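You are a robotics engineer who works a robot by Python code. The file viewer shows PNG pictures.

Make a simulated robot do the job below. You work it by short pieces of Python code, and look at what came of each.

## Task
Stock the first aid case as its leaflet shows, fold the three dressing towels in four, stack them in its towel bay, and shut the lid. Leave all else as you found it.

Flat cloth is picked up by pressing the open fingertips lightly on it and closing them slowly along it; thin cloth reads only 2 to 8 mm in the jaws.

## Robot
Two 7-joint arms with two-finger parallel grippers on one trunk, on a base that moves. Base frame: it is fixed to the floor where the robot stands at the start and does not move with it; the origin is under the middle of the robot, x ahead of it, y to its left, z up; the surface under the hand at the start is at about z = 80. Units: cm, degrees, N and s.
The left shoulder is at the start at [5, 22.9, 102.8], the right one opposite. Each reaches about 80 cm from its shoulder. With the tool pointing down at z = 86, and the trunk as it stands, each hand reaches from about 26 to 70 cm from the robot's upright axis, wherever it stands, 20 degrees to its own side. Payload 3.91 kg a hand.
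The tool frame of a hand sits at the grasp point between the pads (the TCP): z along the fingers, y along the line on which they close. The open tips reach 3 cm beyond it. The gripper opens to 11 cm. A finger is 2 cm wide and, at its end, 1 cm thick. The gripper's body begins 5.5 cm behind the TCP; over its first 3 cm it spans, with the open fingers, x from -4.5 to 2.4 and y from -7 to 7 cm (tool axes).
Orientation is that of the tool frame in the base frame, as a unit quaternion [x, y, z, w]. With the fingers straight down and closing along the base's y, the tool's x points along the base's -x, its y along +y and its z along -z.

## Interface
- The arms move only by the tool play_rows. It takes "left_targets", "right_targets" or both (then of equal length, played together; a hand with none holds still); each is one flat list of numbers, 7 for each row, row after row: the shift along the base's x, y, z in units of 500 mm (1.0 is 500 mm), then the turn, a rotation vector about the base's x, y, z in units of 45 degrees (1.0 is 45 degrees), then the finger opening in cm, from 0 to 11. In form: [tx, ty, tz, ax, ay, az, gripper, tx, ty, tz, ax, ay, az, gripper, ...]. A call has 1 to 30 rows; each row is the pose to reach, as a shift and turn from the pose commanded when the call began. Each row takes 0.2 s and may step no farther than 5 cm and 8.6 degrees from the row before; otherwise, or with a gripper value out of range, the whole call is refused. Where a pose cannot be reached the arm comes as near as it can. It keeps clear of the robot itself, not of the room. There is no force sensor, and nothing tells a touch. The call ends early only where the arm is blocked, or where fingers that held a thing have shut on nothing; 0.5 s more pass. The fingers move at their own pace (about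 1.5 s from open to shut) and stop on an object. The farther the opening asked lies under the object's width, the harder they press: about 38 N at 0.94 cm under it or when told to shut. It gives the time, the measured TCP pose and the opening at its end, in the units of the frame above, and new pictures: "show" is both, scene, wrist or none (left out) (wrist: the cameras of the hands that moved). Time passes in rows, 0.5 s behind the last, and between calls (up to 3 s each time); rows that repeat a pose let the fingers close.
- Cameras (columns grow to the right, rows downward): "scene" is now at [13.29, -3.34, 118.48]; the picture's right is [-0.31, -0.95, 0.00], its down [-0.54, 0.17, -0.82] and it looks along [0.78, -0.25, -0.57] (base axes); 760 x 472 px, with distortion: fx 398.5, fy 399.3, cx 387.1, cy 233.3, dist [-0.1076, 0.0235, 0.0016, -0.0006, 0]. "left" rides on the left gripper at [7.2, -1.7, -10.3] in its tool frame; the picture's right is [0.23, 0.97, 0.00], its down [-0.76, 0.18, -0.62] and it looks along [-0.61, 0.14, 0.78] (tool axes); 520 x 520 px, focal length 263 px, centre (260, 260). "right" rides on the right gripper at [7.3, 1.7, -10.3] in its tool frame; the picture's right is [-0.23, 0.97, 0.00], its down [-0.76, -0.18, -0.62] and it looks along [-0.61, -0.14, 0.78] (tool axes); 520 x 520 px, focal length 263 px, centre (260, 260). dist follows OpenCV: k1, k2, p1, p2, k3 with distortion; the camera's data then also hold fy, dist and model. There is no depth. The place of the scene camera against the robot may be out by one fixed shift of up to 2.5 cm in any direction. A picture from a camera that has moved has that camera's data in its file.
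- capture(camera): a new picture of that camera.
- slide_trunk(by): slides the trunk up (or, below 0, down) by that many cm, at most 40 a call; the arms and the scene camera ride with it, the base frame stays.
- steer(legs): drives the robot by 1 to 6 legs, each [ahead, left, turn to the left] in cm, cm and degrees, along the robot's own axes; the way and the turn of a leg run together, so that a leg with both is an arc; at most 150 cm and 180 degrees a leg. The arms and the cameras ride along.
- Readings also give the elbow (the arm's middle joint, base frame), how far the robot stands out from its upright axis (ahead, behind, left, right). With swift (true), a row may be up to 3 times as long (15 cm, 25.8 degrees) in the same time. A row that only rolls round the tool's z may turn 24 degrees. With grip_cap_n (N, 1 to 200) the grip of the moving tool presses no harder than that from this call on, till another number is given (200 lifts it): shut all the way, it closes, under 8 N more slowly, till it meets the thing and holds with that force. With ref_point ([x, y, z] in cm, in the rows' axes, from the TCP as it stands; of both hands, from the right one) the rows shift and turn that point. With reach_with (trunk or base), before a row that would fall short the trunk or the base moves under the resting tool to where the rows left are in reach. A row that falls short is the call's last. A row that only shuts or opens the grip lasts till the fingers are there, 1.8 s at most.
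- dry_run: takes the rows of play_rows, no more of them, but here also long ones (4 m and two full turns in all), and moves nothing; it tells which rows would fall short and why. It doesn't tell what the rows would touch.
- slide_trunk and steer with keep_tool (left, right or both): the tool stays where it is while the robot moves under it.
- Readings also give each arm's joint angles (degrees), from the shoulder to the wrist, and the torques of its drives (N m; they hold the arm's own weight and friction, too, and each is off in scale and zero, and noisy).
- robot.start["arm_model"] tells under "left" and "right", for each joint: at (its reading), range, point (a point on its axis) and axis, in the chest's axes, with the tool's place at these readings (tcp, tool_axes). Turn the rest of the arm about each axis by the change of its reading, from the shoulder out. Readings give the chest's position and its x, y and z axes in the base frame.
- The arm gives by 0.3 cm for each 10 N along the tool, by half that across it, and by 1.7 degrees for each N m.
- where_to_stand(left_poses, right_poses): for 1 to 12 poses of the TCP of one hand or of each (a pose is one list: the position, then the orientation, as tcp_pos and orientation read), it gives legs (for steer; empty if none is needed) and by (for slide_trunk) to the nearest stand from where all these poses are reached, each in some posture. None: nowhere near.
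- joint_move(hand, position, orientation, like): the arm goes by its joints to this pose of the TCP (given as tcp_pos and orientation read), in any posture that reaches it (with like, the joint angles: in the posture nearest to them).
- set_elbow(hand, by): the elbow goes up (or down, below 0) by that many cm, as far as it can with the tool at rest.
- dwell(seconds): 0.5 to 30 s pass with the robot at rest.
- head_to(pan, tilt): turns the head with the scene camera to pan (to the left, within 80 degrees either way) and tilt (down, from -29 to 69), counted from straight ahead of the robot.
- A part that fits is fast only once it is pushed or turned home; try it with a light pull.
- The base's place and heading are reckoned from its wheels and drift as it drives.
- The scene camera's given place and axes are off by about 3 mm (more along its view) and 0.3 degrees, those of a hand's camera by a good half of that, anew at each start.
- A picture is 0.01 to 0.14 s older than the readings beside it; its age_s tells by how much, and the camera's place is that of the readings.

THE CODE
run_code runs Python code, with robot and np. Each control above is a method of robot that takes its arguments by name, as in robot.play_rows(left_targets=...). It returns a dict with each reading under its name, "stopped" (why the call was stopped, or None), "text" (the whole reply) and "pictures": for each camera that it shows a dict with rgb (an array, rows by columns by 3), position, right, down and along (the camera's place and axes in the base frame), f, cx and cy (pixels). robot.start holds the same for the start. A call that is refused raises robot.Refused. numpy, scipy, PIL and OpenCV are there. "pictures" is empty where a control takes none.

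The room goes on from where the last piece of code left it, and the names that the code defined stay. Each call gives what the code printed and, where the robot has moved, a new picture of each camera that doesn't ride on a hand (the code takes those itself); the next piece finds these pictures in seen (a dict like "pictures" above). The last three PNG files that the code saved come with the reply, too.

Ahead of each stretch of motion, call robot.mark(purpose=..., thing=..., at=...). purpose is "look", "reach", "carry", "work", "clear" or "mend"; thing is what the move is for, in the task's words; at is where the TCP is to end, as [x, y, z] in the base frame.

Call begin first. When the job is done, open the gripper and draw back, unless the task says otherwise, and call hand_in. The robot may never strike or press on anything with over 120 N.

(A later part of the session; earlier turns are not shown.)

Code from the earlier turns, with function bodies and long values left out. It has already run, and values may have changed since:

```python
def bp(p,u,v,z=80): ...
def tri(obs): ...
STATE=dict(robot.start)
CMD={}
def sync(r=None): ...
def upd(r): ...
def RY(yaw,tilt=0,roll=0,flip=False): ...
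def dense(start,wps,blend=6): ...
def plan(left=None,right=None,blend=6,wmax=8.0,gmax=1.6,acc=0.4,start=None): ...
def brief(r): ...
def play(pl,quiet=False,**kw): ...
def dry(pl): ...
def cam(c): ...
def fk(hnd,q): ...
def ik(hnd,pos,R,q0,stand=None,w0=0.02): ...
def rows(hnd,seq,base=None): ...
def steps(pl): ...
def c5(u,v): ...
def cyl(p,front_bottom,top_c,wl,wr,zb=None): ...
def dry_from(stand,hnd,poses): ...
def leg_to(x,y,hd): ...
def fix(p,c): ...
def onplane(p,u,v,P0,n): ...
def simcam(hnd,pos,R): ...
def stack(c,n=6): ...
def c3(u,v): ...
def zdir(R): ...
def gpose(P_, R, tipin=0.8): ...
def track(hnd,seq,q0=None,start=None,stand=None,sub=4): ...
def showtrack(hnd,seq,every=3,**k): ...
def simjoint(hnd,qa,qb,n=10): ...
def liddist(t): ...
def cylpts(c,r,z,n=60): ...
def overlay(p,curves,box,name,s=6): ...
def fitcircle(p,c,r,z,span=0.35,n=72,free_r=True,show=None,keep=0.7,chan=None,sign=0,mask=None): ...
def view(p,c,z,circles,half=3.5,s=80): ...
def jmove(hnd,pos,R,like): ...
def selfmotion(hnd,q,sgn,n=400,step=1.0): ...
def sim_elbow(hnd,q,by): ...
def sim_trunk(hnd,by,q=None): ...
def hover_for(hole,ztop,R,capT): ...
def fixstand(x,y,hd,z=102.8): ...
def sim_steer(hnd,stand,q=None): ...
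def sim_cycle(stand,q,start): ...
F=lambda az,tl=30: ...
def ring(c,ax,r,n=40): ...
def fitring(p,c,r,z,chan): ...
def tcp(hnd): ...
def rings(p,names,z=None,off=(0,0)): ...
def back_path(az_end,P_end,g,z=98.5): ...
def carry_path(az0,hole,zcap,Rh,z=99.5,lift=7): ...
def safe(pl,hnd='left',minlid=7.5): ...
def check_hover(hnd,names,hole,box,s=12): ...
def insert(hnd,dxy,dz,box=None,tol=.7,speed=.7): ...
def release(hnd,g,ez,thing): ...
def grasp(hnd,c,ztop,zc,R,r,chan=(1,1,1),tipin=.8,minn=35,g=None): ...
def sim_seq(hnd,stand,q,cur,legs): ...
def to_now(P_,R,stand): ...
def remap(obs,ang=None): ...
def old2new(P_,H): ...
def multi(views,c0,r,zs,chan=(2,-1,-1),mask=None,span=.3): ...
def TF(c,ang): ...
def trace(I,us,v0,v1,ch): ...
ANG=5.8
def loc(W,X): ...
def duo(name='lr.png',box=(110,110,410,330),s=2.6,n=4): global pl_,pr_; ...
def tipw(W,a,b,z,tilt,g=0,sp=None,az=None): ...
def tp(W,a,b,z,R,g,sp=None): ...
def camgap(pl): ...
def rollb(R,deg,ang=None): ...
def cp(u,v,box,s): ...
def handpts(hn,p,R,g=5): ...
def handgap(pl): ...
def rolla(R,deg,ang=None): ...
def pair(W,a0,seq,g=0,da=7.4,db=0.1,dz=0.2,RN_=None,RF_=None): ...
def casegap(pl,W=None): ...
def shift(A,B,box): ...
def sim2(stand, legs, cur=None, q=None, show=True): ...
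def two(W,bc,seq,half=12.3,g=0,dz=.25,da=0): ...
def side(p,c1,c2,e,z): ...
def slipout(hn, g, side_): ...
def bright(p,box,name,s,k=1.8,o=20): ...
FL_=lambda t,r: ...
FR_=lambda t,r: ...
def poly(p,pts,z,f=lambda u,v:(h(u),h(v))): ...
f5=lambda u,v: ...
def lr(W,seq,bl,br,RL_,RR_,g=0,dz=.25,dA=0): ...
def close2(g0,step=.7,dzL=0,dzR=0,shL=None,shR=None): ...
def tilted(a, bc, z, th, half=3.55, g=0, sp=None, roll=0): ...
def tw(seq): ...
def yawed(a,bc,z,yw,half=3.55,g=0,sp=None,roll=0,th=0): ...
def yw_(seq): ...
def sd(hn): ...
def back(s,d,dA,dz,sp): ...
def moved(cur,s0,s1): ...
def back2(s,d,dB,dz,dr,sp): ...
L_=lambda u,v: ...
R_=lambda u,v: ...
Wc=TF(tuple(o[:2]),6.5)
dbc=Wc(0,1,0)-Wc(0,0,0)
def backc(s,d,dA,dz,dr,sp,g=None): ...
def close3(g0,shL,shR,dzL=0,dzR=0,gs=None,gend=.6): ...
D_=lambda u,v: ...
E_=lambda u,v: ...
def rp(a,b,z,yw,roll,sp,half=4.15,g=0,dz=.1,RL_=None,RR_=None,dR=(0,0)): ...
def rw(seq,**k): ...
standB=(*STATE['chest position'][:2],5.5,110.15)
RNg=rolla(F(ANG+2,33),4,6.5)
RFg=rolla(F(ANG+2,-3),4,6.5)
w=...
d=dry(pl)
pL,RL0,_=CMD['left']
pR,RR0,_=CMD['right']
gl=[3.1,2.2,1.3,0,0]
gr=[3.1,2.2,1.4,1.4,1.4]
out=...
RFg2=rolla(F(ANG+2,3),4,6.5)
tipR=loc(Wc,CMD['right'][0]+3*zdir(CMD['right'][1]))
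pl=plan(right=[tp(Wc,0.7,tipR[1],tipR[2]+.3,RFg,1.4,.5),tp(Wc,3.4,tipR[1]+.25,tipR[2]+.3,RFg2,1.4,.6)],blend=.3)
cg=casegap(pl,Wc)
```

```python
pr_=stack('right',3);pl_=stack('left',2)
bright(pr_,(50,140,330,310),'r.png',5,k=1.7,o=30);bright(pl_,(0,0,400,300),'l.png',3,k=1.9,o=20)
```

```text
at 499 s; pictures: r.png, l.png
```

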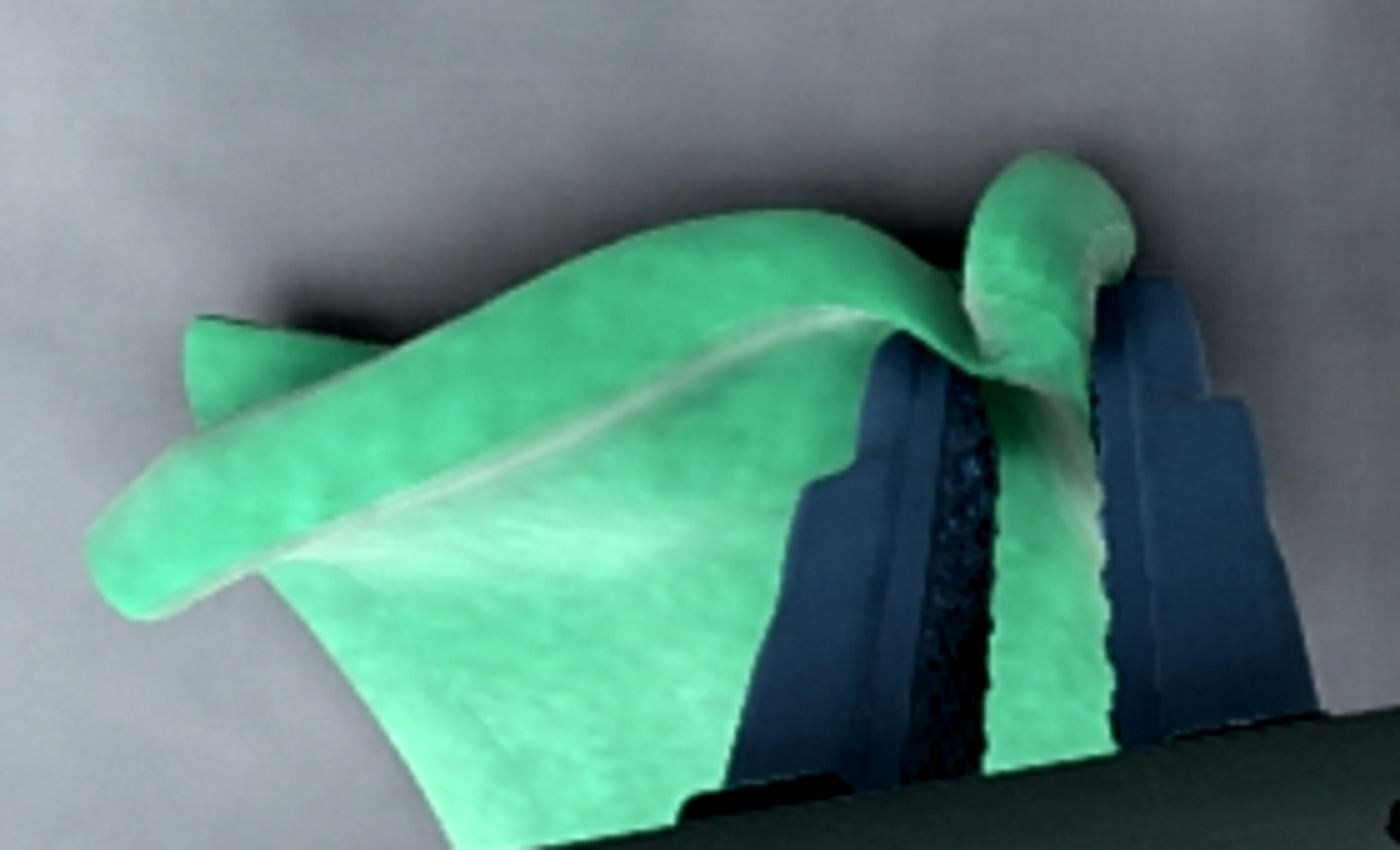

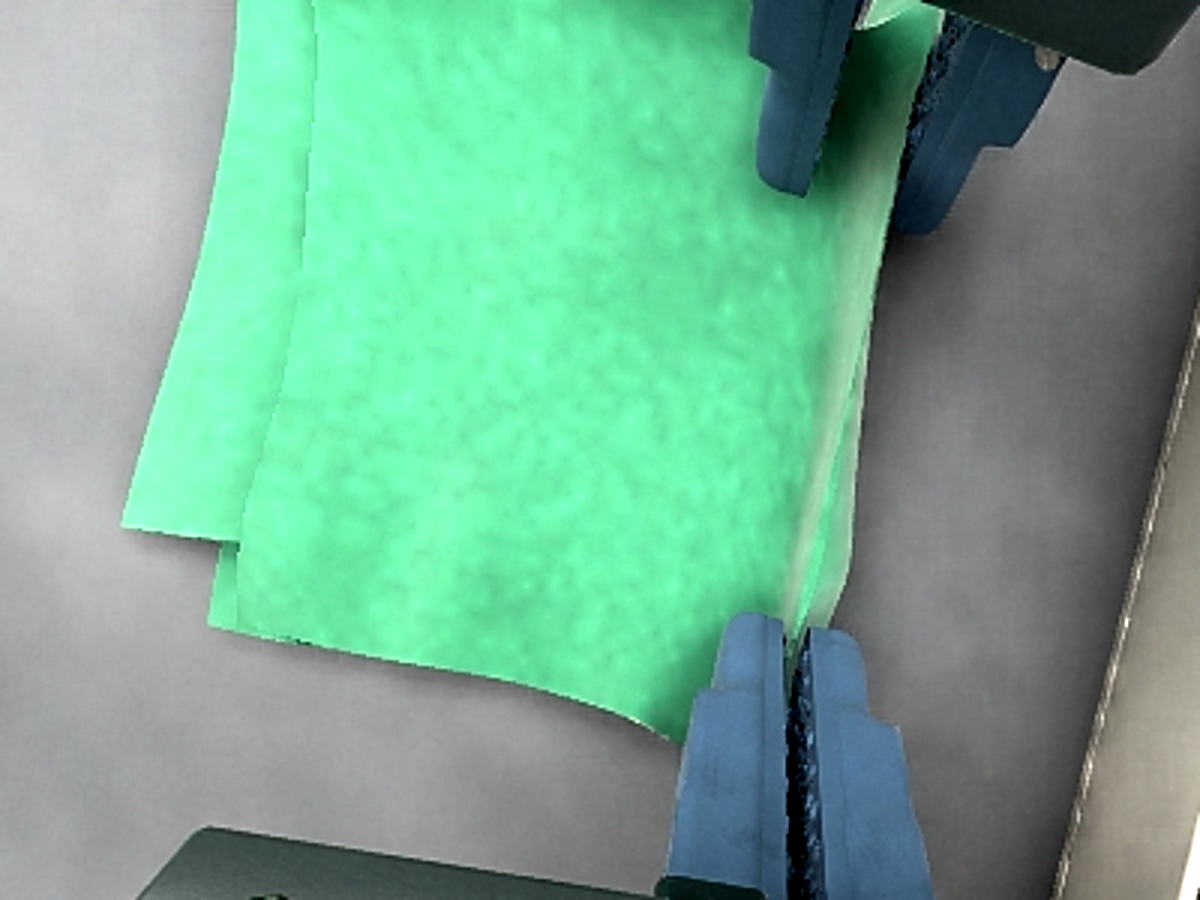

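```python
pl=plan(right=[tp(Wc,4.2,tipR[1]+.3,tipR[2]+.85,RFg2,1.4,.35)])
play(pl)
duo(box=(40,0,440,340),s=1.9,n=1)
```

```text
rows 4
t=500.4 stopped=None
 left: [50.85, -3.42, 83.0] err [0.16 0.12 0.29] rot 0.7 open 0.32 J [84.8, -1.5, -105.9, 97.0, -129.4, 87.6, 106.1] elb [40.79, 22.99, 106.7]
 right: [62.85, -1.16, 84.19] err [0.07 0.09 0.05] rot 0.2 open 1.4 J [92.0, 15.8, -107.1, 70.3, -82.2, 70.3, 51.3] elb [45.39, -26.39, 110.5]
 base [6.7, -0.74, 5.5] chest [7.23, -0.65, 110.04]
at 500 s; pictures: scene, lr.png
```

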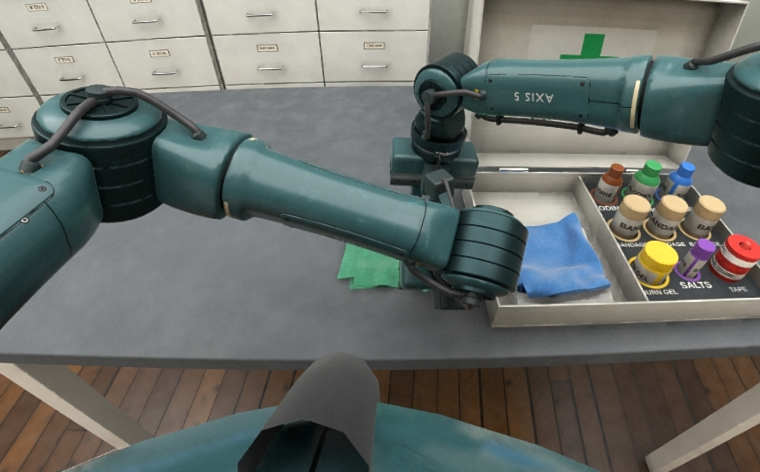

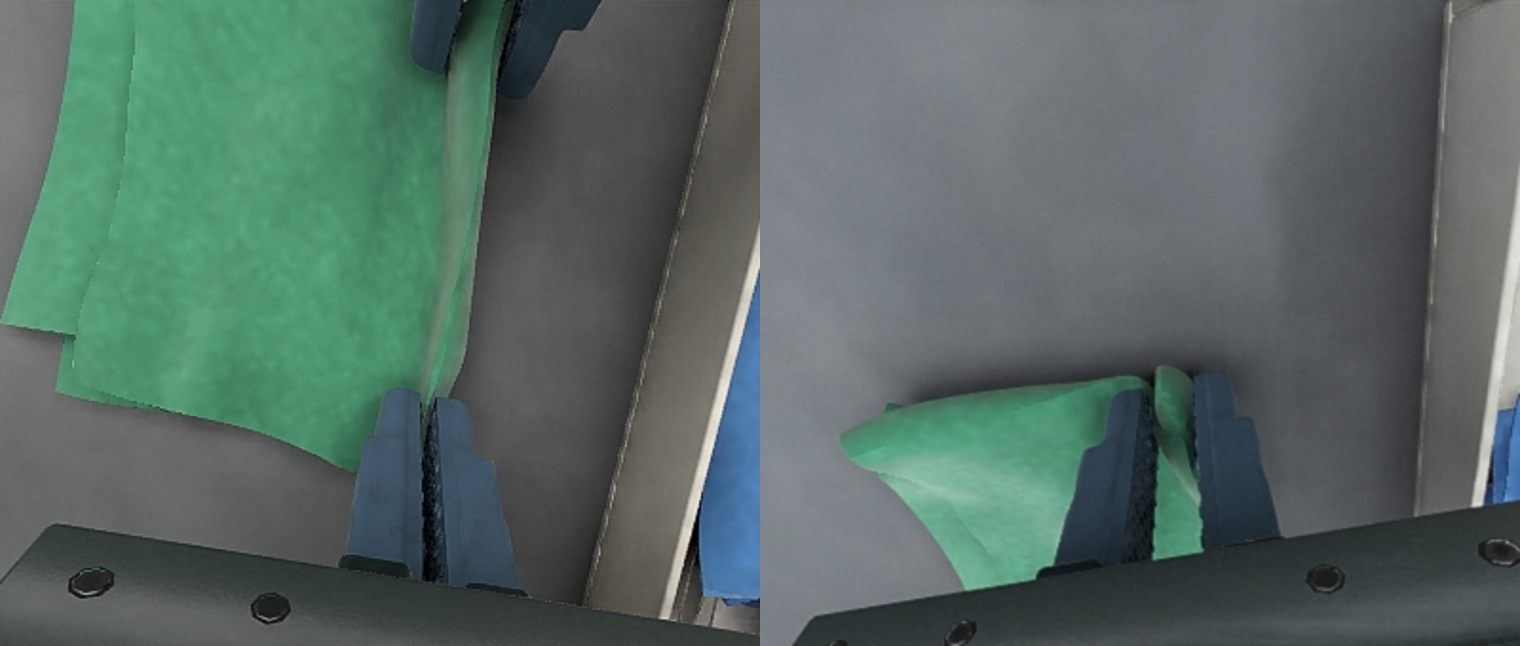

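```python
pl=plan(right=[tp(Wc,3.5,tipR[1]+.2,80.25,RFg2,1.4,.5)]);n=len(pl['right']);p_,R__,_=pl['right'][-1]
pl['right']+=[(p_+dbc*.35,R__,0),(p_+dbc*.35+[0,0,.1],R__,0)]
try: play(pl)
except RuntimeError: pass
duo(box=(40,0,440,340),s=1.9,n=1)
tL=loc(Wc,np.array(STATE['left_tcp_pos'])+3*zdir(CMD['left'][1]));tR=loc(Wc,np.array(STATE['right_tcp_pos'])+3*zdir(CMD['right'][1]));print(tL,tR)
```

```text
rows 6
t=501.9 stopped=None
 left: [50.78, -3.45, 83.0] err [0.09 0.09 0.29] rot 0.7 open 0.32 J [84.7, -1.5, -105.9, 97.1, -129.3, 87.6, 106.1] elb [40.79, 22.99, 106.7]
 right: [62.11, -1.06, 83.72] err [0.05 0.02 0.38] rot 0.2 open 0.83 J [91.8, 16.4, -107.4, 72.4, -83.1, 69.3, 53.0] elb [45.4, -26.8, 110.39]
 base [6.7, -0.74, 5.4] chest [7.18, -0.67, 110.05]
[ -6.5  -11.77  80.49] [  3.55 -10.68  80.73]
at 502 s; pictures: scene, lr.png
```

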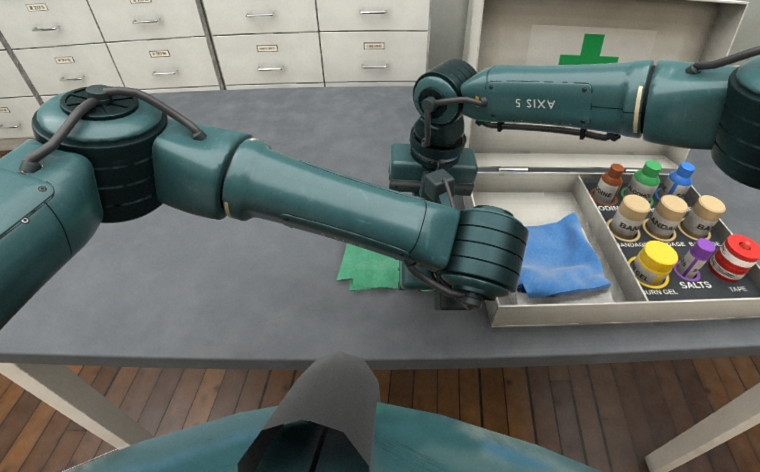

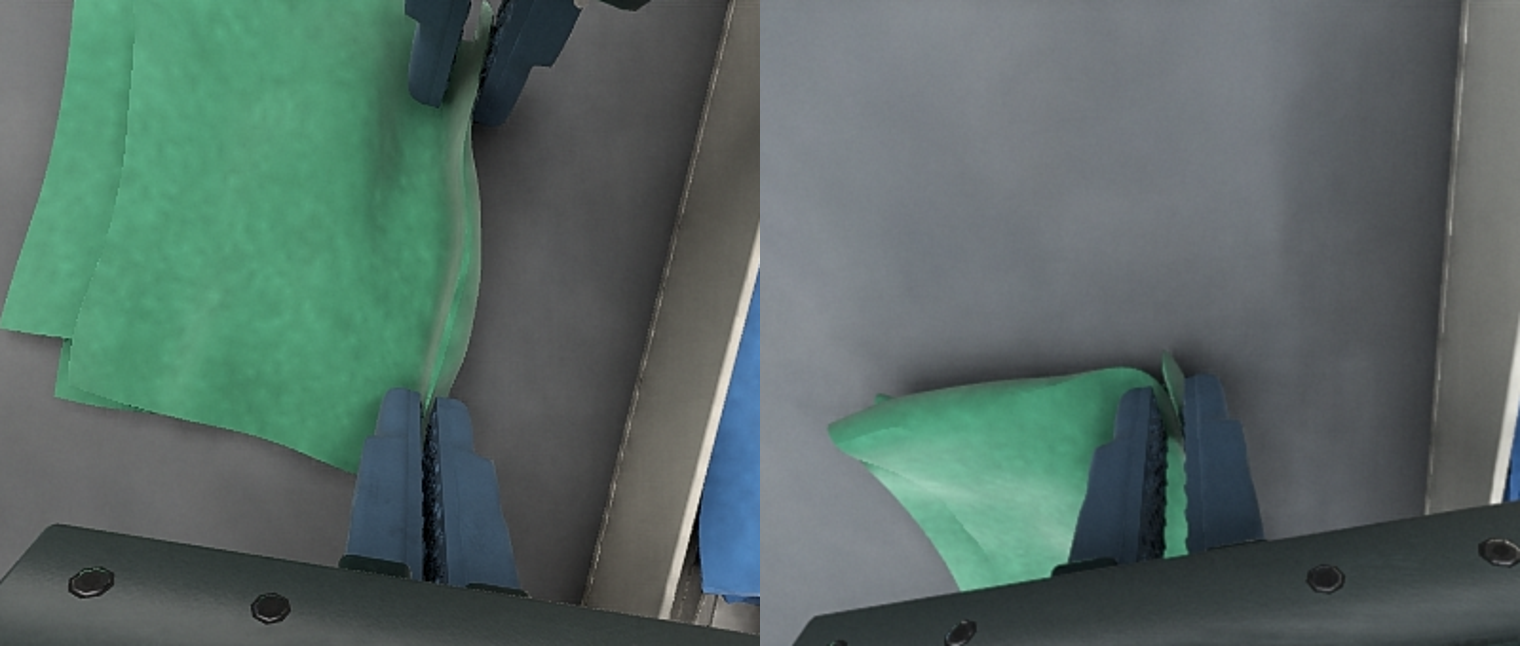

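```python
RRg=F(ANG-89.3-1,1);RLg=F(ANG-89.3-1,32);G=dict(RL_=RLg,RR_=RRg)
w=rw([(-1.5,-10.6,83.8,95,-4,1.2),(-1.7,-7.5,90,92,-6,2),(-2,-7,98,78,-8,2.5),(-0.5,-13,101.5,45,-11,3)],half=5.15,dz=.15,**G)
pl=plan(**w,blend=2.5)
for hn in pl:
    t=track(hn,pl[hn]);Q=np.array([a[0] for a in t]);print(hn,Q.min(0).round(),Q.max(0).round(),max(a[2] for a in t).round(2),liddist(t).min())
cg=casegap(pl,Wc);d=dry(pl);print(cg,handgap(pl).min(),d)
assert d.startswith('every') and min(v.min() for v in cg.values())>=1 and handgap(pl).min()>2.5
robot.mark(purpose='carry',thing='green dressing towel',at=list(map(float,rp(-8.5,-28.3,84,0,-34,1,half=5.15,**G)[0][0])))
play(pl)
ps=stack('scene',4);bright(ps,(350,60,550,250),'s.png',6,k=1.8,o=10);duo(box=(40,0,440,340),s=1.9,n=2)
```

```text
left [  85.   -1. -105.   97. -128.   79.   43.] [ 103.   19.  -85.  113. -105.   95.  106.] 0.02 34.2
right [  92.   13. -107.   69.  -83.   70.   48.] [113.  29. -99.  81. -71.  83.  96.] 0.02 15.9
{'left': array([ 1.9,  1.9, 18.4, 19.7, 21. , 19.5]), 'right': array([ 4.8, 13.8,  8. , 21.1, 22.2,  3.5])} 4.5 every row is in reach
rows 16
t=505.5 stopped=None
 left: [52.98, 0.38, 104.05] err [0.06 0.14 0.05] rot 0.3 open 0.3 J [102.2, 19.1, -84.7, 107.7, -106.0, 79.4, 42.9] elb [38.19, 33.81, 116.61]
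 right: [62.07, -7.04, 104.58] err [-0.04  0.17 -0.01] rot 0.3 open 0.35 J [113.4, 29.1, -101.7, 81.6, -71.9, 82.5, 96.4] elb [41.6, -33.6, 120.9]
 base [6.7, -0.74, 5.5] chest [7.26, -0.64, 110.14]
at 506 s; pictures: scene, s.png, lr.png
```

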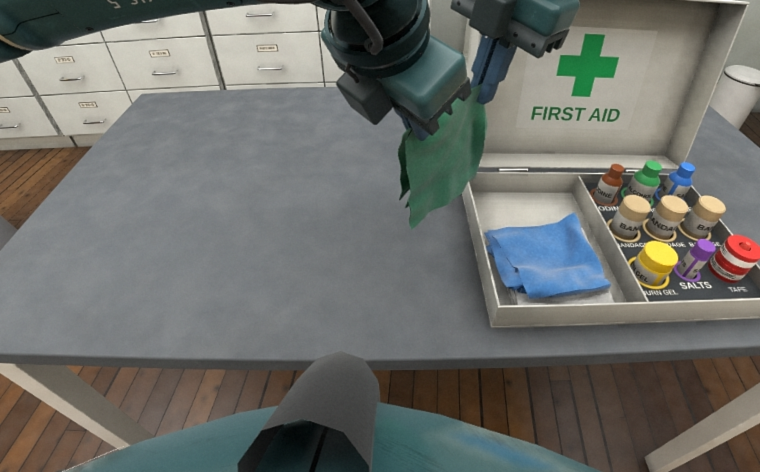

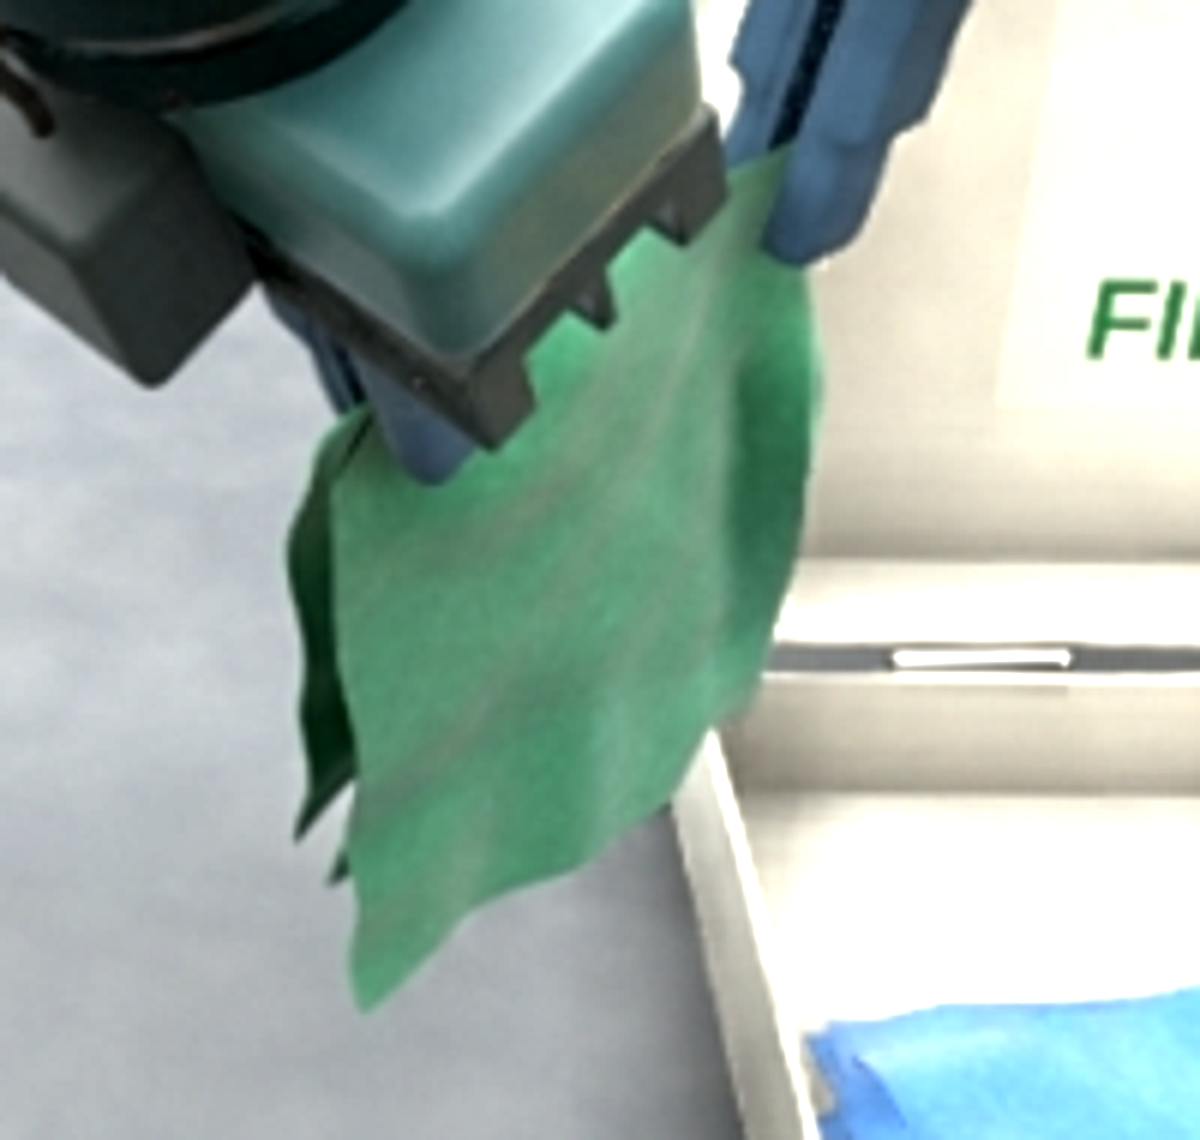

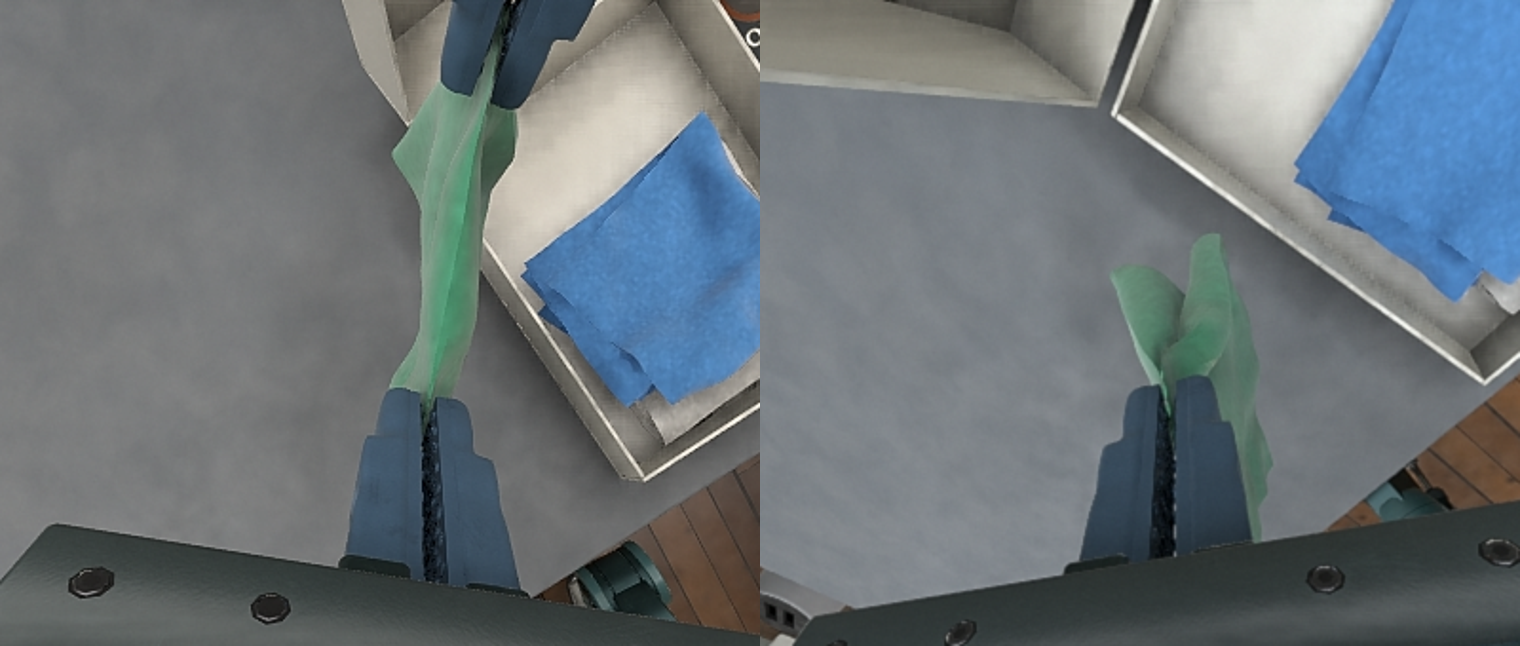

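```python
w=rw([(2.5,-22,101,18,-14,3.5),(5.3,-28.4,99,0,-18,2.5)],half=5.15,dz=.15,**G)
pl=plan(**w,blend=3)
cg=casegap(pl,Wc);d=dry(pl);print(cg,handgap(pl).min(),d)
assert d.startswith('every') and min(v.min() for v in cg.values())>=3 and handgap(pl).min()>2.5
pg1=(ps,pl_,pr_)
play(pl)
ps=stack('scene',4);bright(ps,(465,70,655,320),'s.png',5,k=1.6,o=10);duo(box=(60,0,460,340),s=1.9,n=2)
```

```text
{'left': array([14.2, 19.9, 15.4, 19.8, 18.1,  8.1]), 'right': array([16.9, 22.6, 16. , 14.7, 11.1,  9. ])} 4.7 every row is in reach
rows 8
t=508.4 stopped=None
 left: [64.49, -11.52, 101.39] err [ 0.03  0.11 -0.04] rot 0.3 open 0.3 J [92.8, -3.6, -80.4, 59.3, -91.6, 63.4, -32.8] elb [40.91, 21.8, 111.89]
 right: [65.66, -23.31, 102.03] err [0.02 0.1  0.03] rot 0.4 open 0.35 J [116.7, 48.4, -110.7, 88.8, -84.0, 76.5, 128.7] elb [36.61, -42.8, 119.32]
 base [6.7, -0.74, 5.5] chest [7.25, -0.64, 110.09]
at 509 s; pictures: scene, s.png, lr.png
```

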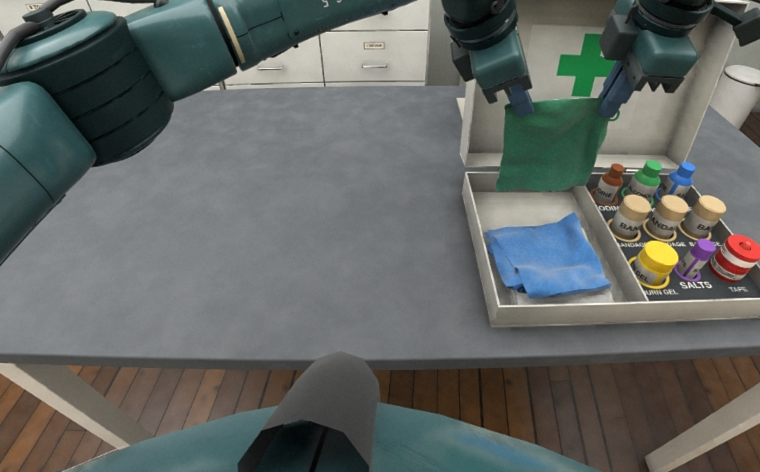

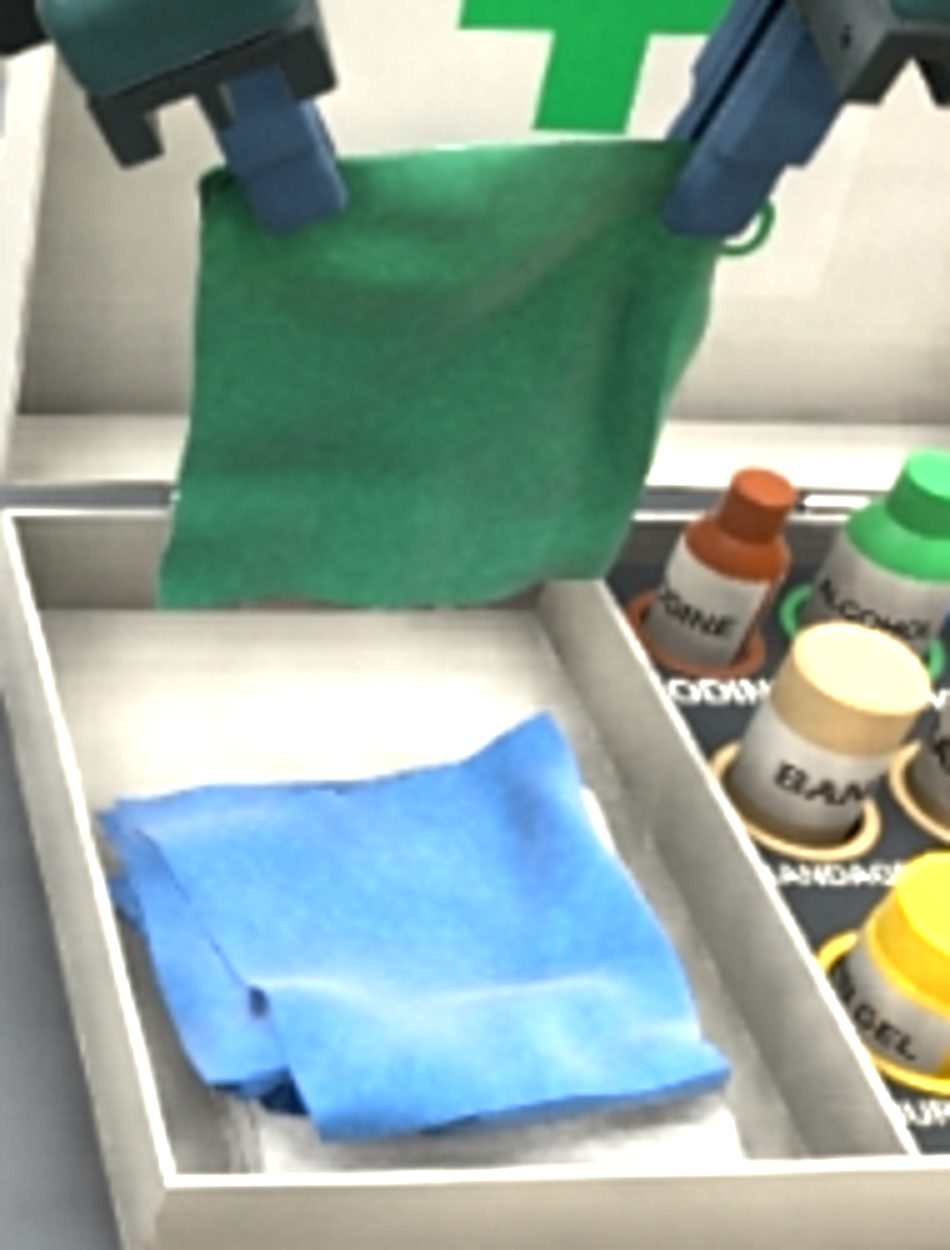

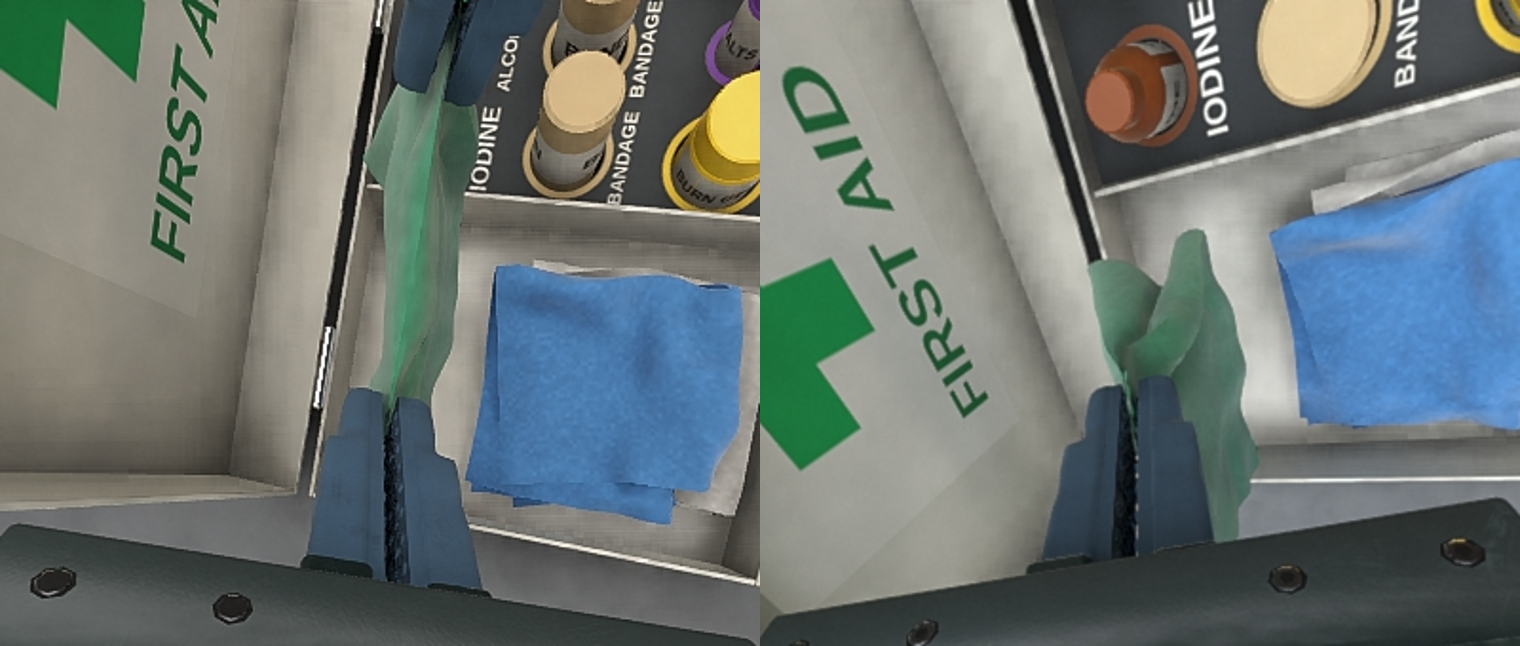

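```python
S_=lambda u,v:(465+u/5,70+v/5)
for nm,o_ in [('b bead',[(pl_,*D_(497,266)),(pr_,*E_(1272,234)),(ps,*S_(545,712))]),('b spine R',[(pl_,*D_(741,290)),(ps,*S_(728,1068))]),('b spine L',[(pl_,*D_(710,490)),(ps,*S_(322,1135))]),
  ('b inner L',[(pl_,*D_(669,523)),(ps,*S_(205,1083))]),('b c2',[(pl_,*D_(467,481)),(ps,*S_(118,802))]),('w upper',[(pl_,*D_(534,262)),(ps,*S_(585,790))]),
  ('g bead near',[(pr_,*E_(1190,230)),(ps,*S_(603,578))]),('g bead far',[(pr_,*E_(1090,263)),(pl_,*D_(365,165))])]:
    X,e=tri(o_);print(nm,loc(Wc,X),e)
print('g corner',[loc(Wc,bp(ps,*S_(161,606),z)) for z in(86,86.5,87,87.5)])
```

```text
b bead [  3.16 -34.06  83.44] [0.27, 0.08, 0.29]
b spine R [ -9.97 -34.56  82.85] [0.36, 0.36]
b spine L [-11.13 -23.58  82.08] [0.33, 0.33]
b inner L [ -9.38 -21.13  81.98] [0.18, 0.18]
b c2 [  2.61 -21.39  80.34] [0.24, 0.24]
w upper [  1.18 -35.11  82.01] [0.28, 0.28]
g bead near [  6.01 -35.85  86.65] [0.41, 0.41]
g bead far [ 10.28 -35.6   89.49] [0.06, 0.06]
g corner [array([  4.97, -22.36,  86.  ]), array([  4.35, -22.13,  86.5 ]), array([  3.73, -21.91,  87.  ]), array([  3.12, -21.68,  87.5 ])]
at 509 s; pictures: none, as the robot has not moved
```

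```python
w=rw([(5.2,-27.9,95.2,0,-21,1.8),(4.6,-27.9,93.6,0,-22,1.2),(0.5,-27.9,91.6,0,-26,1.8),(-6.3,-27.9,85.7,0,-33,1.5),(-8.3,-27.9,84.0,0,-36,1.),(-9.3,-27.9,83.5,0,-36,.7)],half=5.15,dz=.45,**G)
p2=plan(**w,blend=1.5)
for hn in p2:
    t=track(hn,p2[hn]);Q=np.array([a[0] for a in t]);print(hn,Q.min(0).round(),Q.max(0).round(),max(a[2] for a in t).round(2),liddist(t).min())
cg=casegap(p2,Wc);d=dry(p2);print(cg,handgap(p2).min(),d)
assert d.startswith('every') and min(v.min() for v in cg.values())>=.6 and cg['right'][4]>1.4
play(p2)
ps=cam('scene');duo(box=(0,0,520,420),s=1.5,n=2)
```

```text
left [  79.   -3. -101.   61. -148.   53.  -31.] [ 92.   5. -81. 104. -93.  62.  17.] 0.01 21.0
right [ 104.   49. -125.   90. -141.   60.  130.] [ 116.   75. -111.  137.  -85.   75.  169.] 0.01 20.7
{'left': array([ 0.9,  0.9, 11.1, 13.6, 15.2,  8.1]), 'right': array([11. ,  1.1, 12. ,  3.1,  4.7,  8.6])} 5.0 every row is in reach
rows 19
t=513.2 stopped=None
 left: [49.21, -12.81, 85.58] err [0.02 0.05 0.01] rot 0.4 open 0.3 J [78.4, 3.9, -100.7, 103.8, -147.3, 59.6, 16.0] elb [40.09, 25.79, 103.51]
 right: [50.23, -24.57, 86.32] err [-0.02  0.09 -0.06] rot 0.4 open 0.35 J [97.1, 76.1, -118.3, 136.9, -141.2, 61.6, 167.2] elb [26.7, -51.5, 110.3]
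 base [6.7, -0.74, 5.5] chest [7.27, -0.65, 110.13]
at 513 s; pictures: scene, lr.png
```

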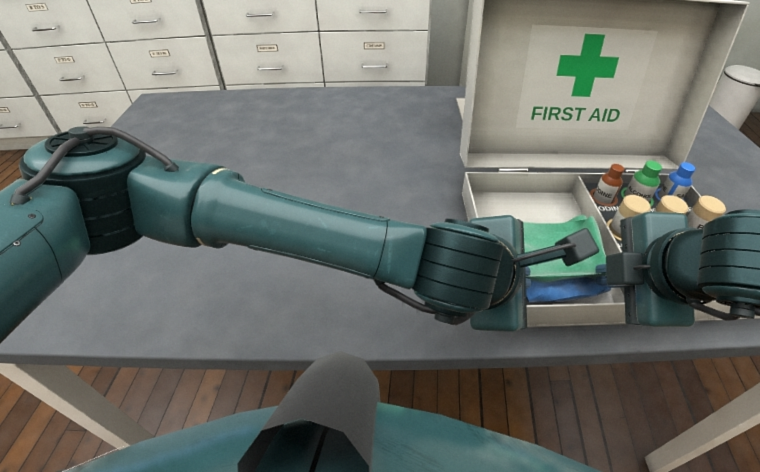

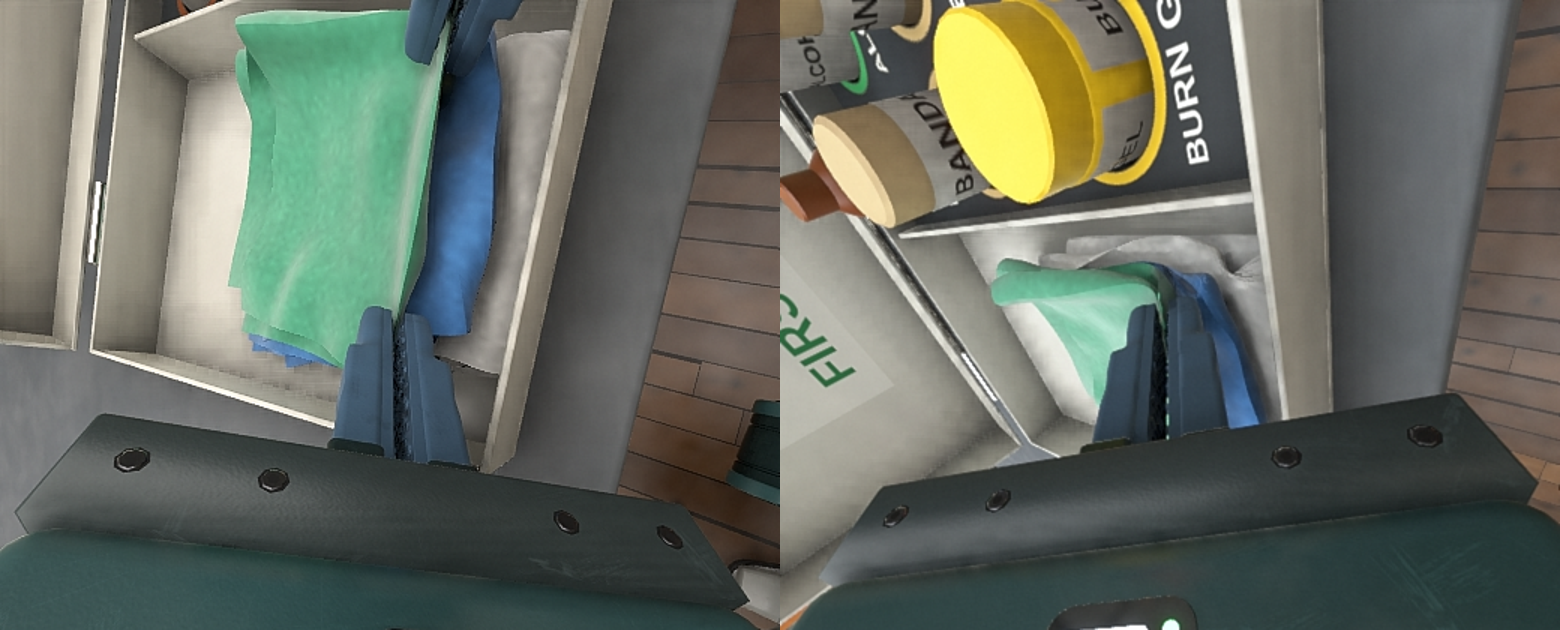

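```python
sL=slipout('left',1.8,sd('left'));sR=slipout('right',1.8,sd('right'))
rel1=dict(left=[tuple(sL)+(0.25,)],right=[tuple(sR)+(0.25,)])
RLr=F(ANG-75,25);RRr=rollb(F(ANG-89.3,-5),-22,6.5)
rel2=dict(left=[backc(sL,2.0,-.2,.2,0,1.2),backc(sL,4.0,-.5,.8,3,1.8),tp(Wc,-10,-14,92,rollb(RLg,-22,6.5),3,3.5),tp(Wc,-8,-9,93,rollb(RLr,-10,6.5),4,3.5)],
          right=[backc(sR,2.0,-.2,.2,0,1.2),backc(sR,4.0,-.5,.8,3,1.8),tp(Wc,-9,-33.5,93,rollb(RRg,-26,6.5),3,3.5),tp(Wc,-5,-35,99,RRr,4,3.5)])
cur={hn:list(CMD[hn]) for hn in CMD};q={hn:np.array(STATE[hn+'_joint angles']) for hn in CMD};P=[]
for nm,w in [('rel1',rel1),('rel2',rel2)]:
    p_=plan(**w,start=cur,blend=2);cg=casegap(p_,Wc);P.append(p_)
    cur,q,e=sim2(standB,[(nm,w)],cur=cur,q=q);print('     ',len(p_['left']),cg)
    assert e<.3 and min(v.min() for v in cg.values())>=.4 and handgap(p_).min()>2.5
robot.mark(purpose='clear',thing='green dressing towel',at=list(map(float,rel2['right'][-1][0])))
play(P[0],quiet=True)
d=dry(P[1]);print(d);assert d.startswith('every')
play(P[1])
ps=stack('scene',4);bright(ps,(450,150,760,340),'s.png',4,k=1.3,o=20);duo(box=(0,0,520,420),s=1.5,n=3)
```

```text
rel1     | l [79, 4, -100, 103, -147, 60, 16] e0.0 J2min 4 J4 103-104 lid 36 | r [98, 75, -118, 136, -140, 62, 167] e0.0 J2min 75 J4 136-137 lid 37 gap 5.0
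      4 {'left': array([ 0.7,  0.5, 18.8, 13.6, 15.2, 19.7]), 'right': array([11. ,  0.7, 19.2,  3.1,  4.7, 20. ])}
rel2     | l [91, 26, -87, 113, -103, 68, 13] e0.0 J2min 5 J4 105-116 lid 36 | r [117, 71, -103, 116, -88, 78, 133] e0.0 J2min 71 J4 116-141 lid 32 gap 5.3
      10 {'left': array([ 0.8,  0.5, 19.1, 13.9, 15.4, 20. ]), 'right': array([11.4,  0.7, 19.5,  3.2,  4.7, 17.5])}
every row is in reach
rows 10
t=516.9 stopped=None
 left: [49.67, 0.76, 95.66] err [0.01 0.09 0.04] rot 0.4 open 3.84 J [90.5, 26.2, -86.7, 112.9, -103.2, 67.9, 12.0] elb [37.29, 37.3, 110.6]
 right: [55.44, -26.28, 101.81] err [0.03 0.07 0.04] rot 0.2 open 3.84 J [115.8, 71.1, -102.1, 116.1, -89.0, 78.2, 133.8] elb [28.2, -50.39, 115.0]
 base [6.7, -0.74, 5.4] chest [7.27, -0.66, 110.18]
at 517 s; pictures: scene, s.png, lr.png
```

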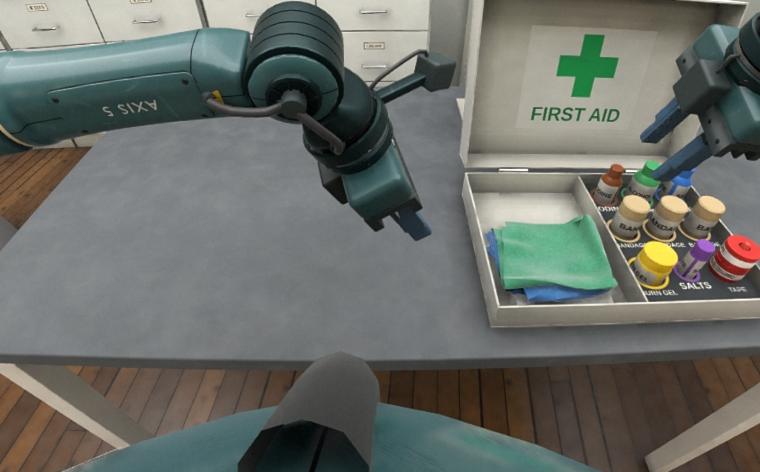

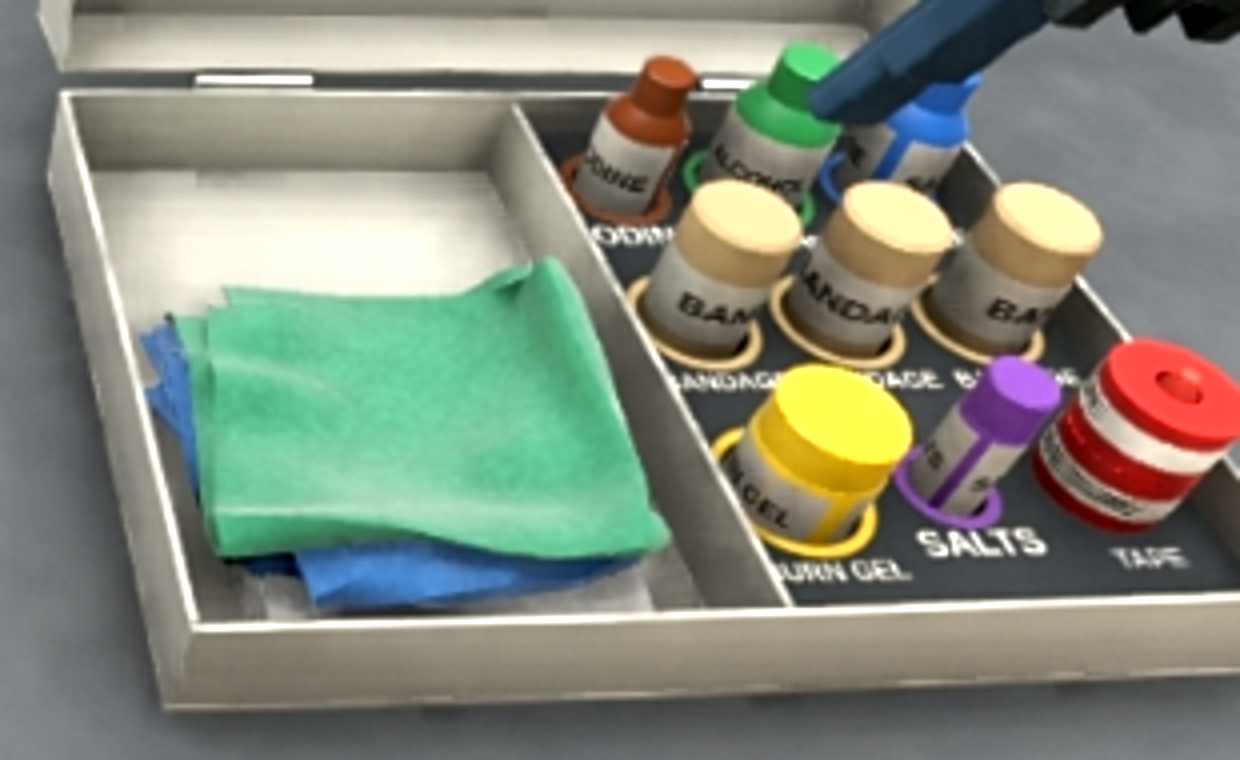

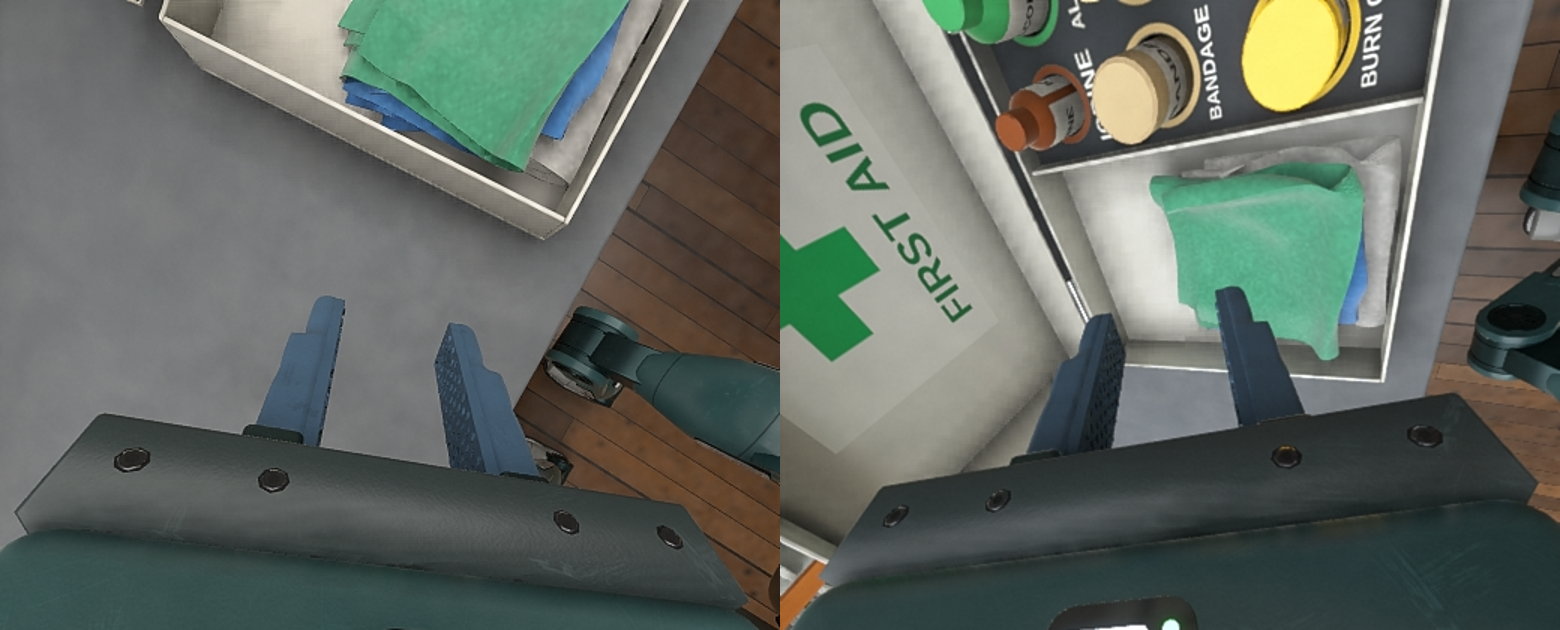

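```python
pl_=stack('left',6);pr_=stack('right',6)
bright(pl_,(205,0,445,140),'l.png',6,k=1.6,o=20);bright(pr_,(230,75,440,265),'r.png',6,k=1.5,o=20)
S_=lambda u,v:(450+u/4,150+v/4)
for nm,o_ in [('g bead far',[(pr_,*R_(1165,208)),(ps,*S_(548,258))]),('g spine R',[(pr_,*R_(1355,170)),(ps,*S_(670,537))]),('g spine L',[(pl_,*L_(527,168)),(pr_,*R_(1336,357)),(ps,*S_(222,555))]),
   ('g c low',[(pl_,*L_(338,25)),(ps,*S_(226,288))]),('g c2',[(pl_,*L_(343,71)),(ps,*S_(175,320))]),('g c top',[(pl_,*L_(344,43)),(ps,*S_(208,308))])]:
    X,e=tri(o_);print(nm,loc(Wc,X),e)
```

```text
g bead far [  0.38 -34.52  85.79] [0.15, 0.15]
g spine R [-10.86 -34.92  84.18] [0.16, 0.16]
g spine L [-10.52 -20.54  83.37] [0.1, 0.18, 0.25]
g c low [  3.92 -24.38  80.66] [0.33, 0.33]
g c2 [  2.69 -22.27  80.23] [0.24, 0.24]
g c top [  3.29 -23.7   80.27] [0.22, 0.22]
at 517 s; pictures: l.png, r.png
```

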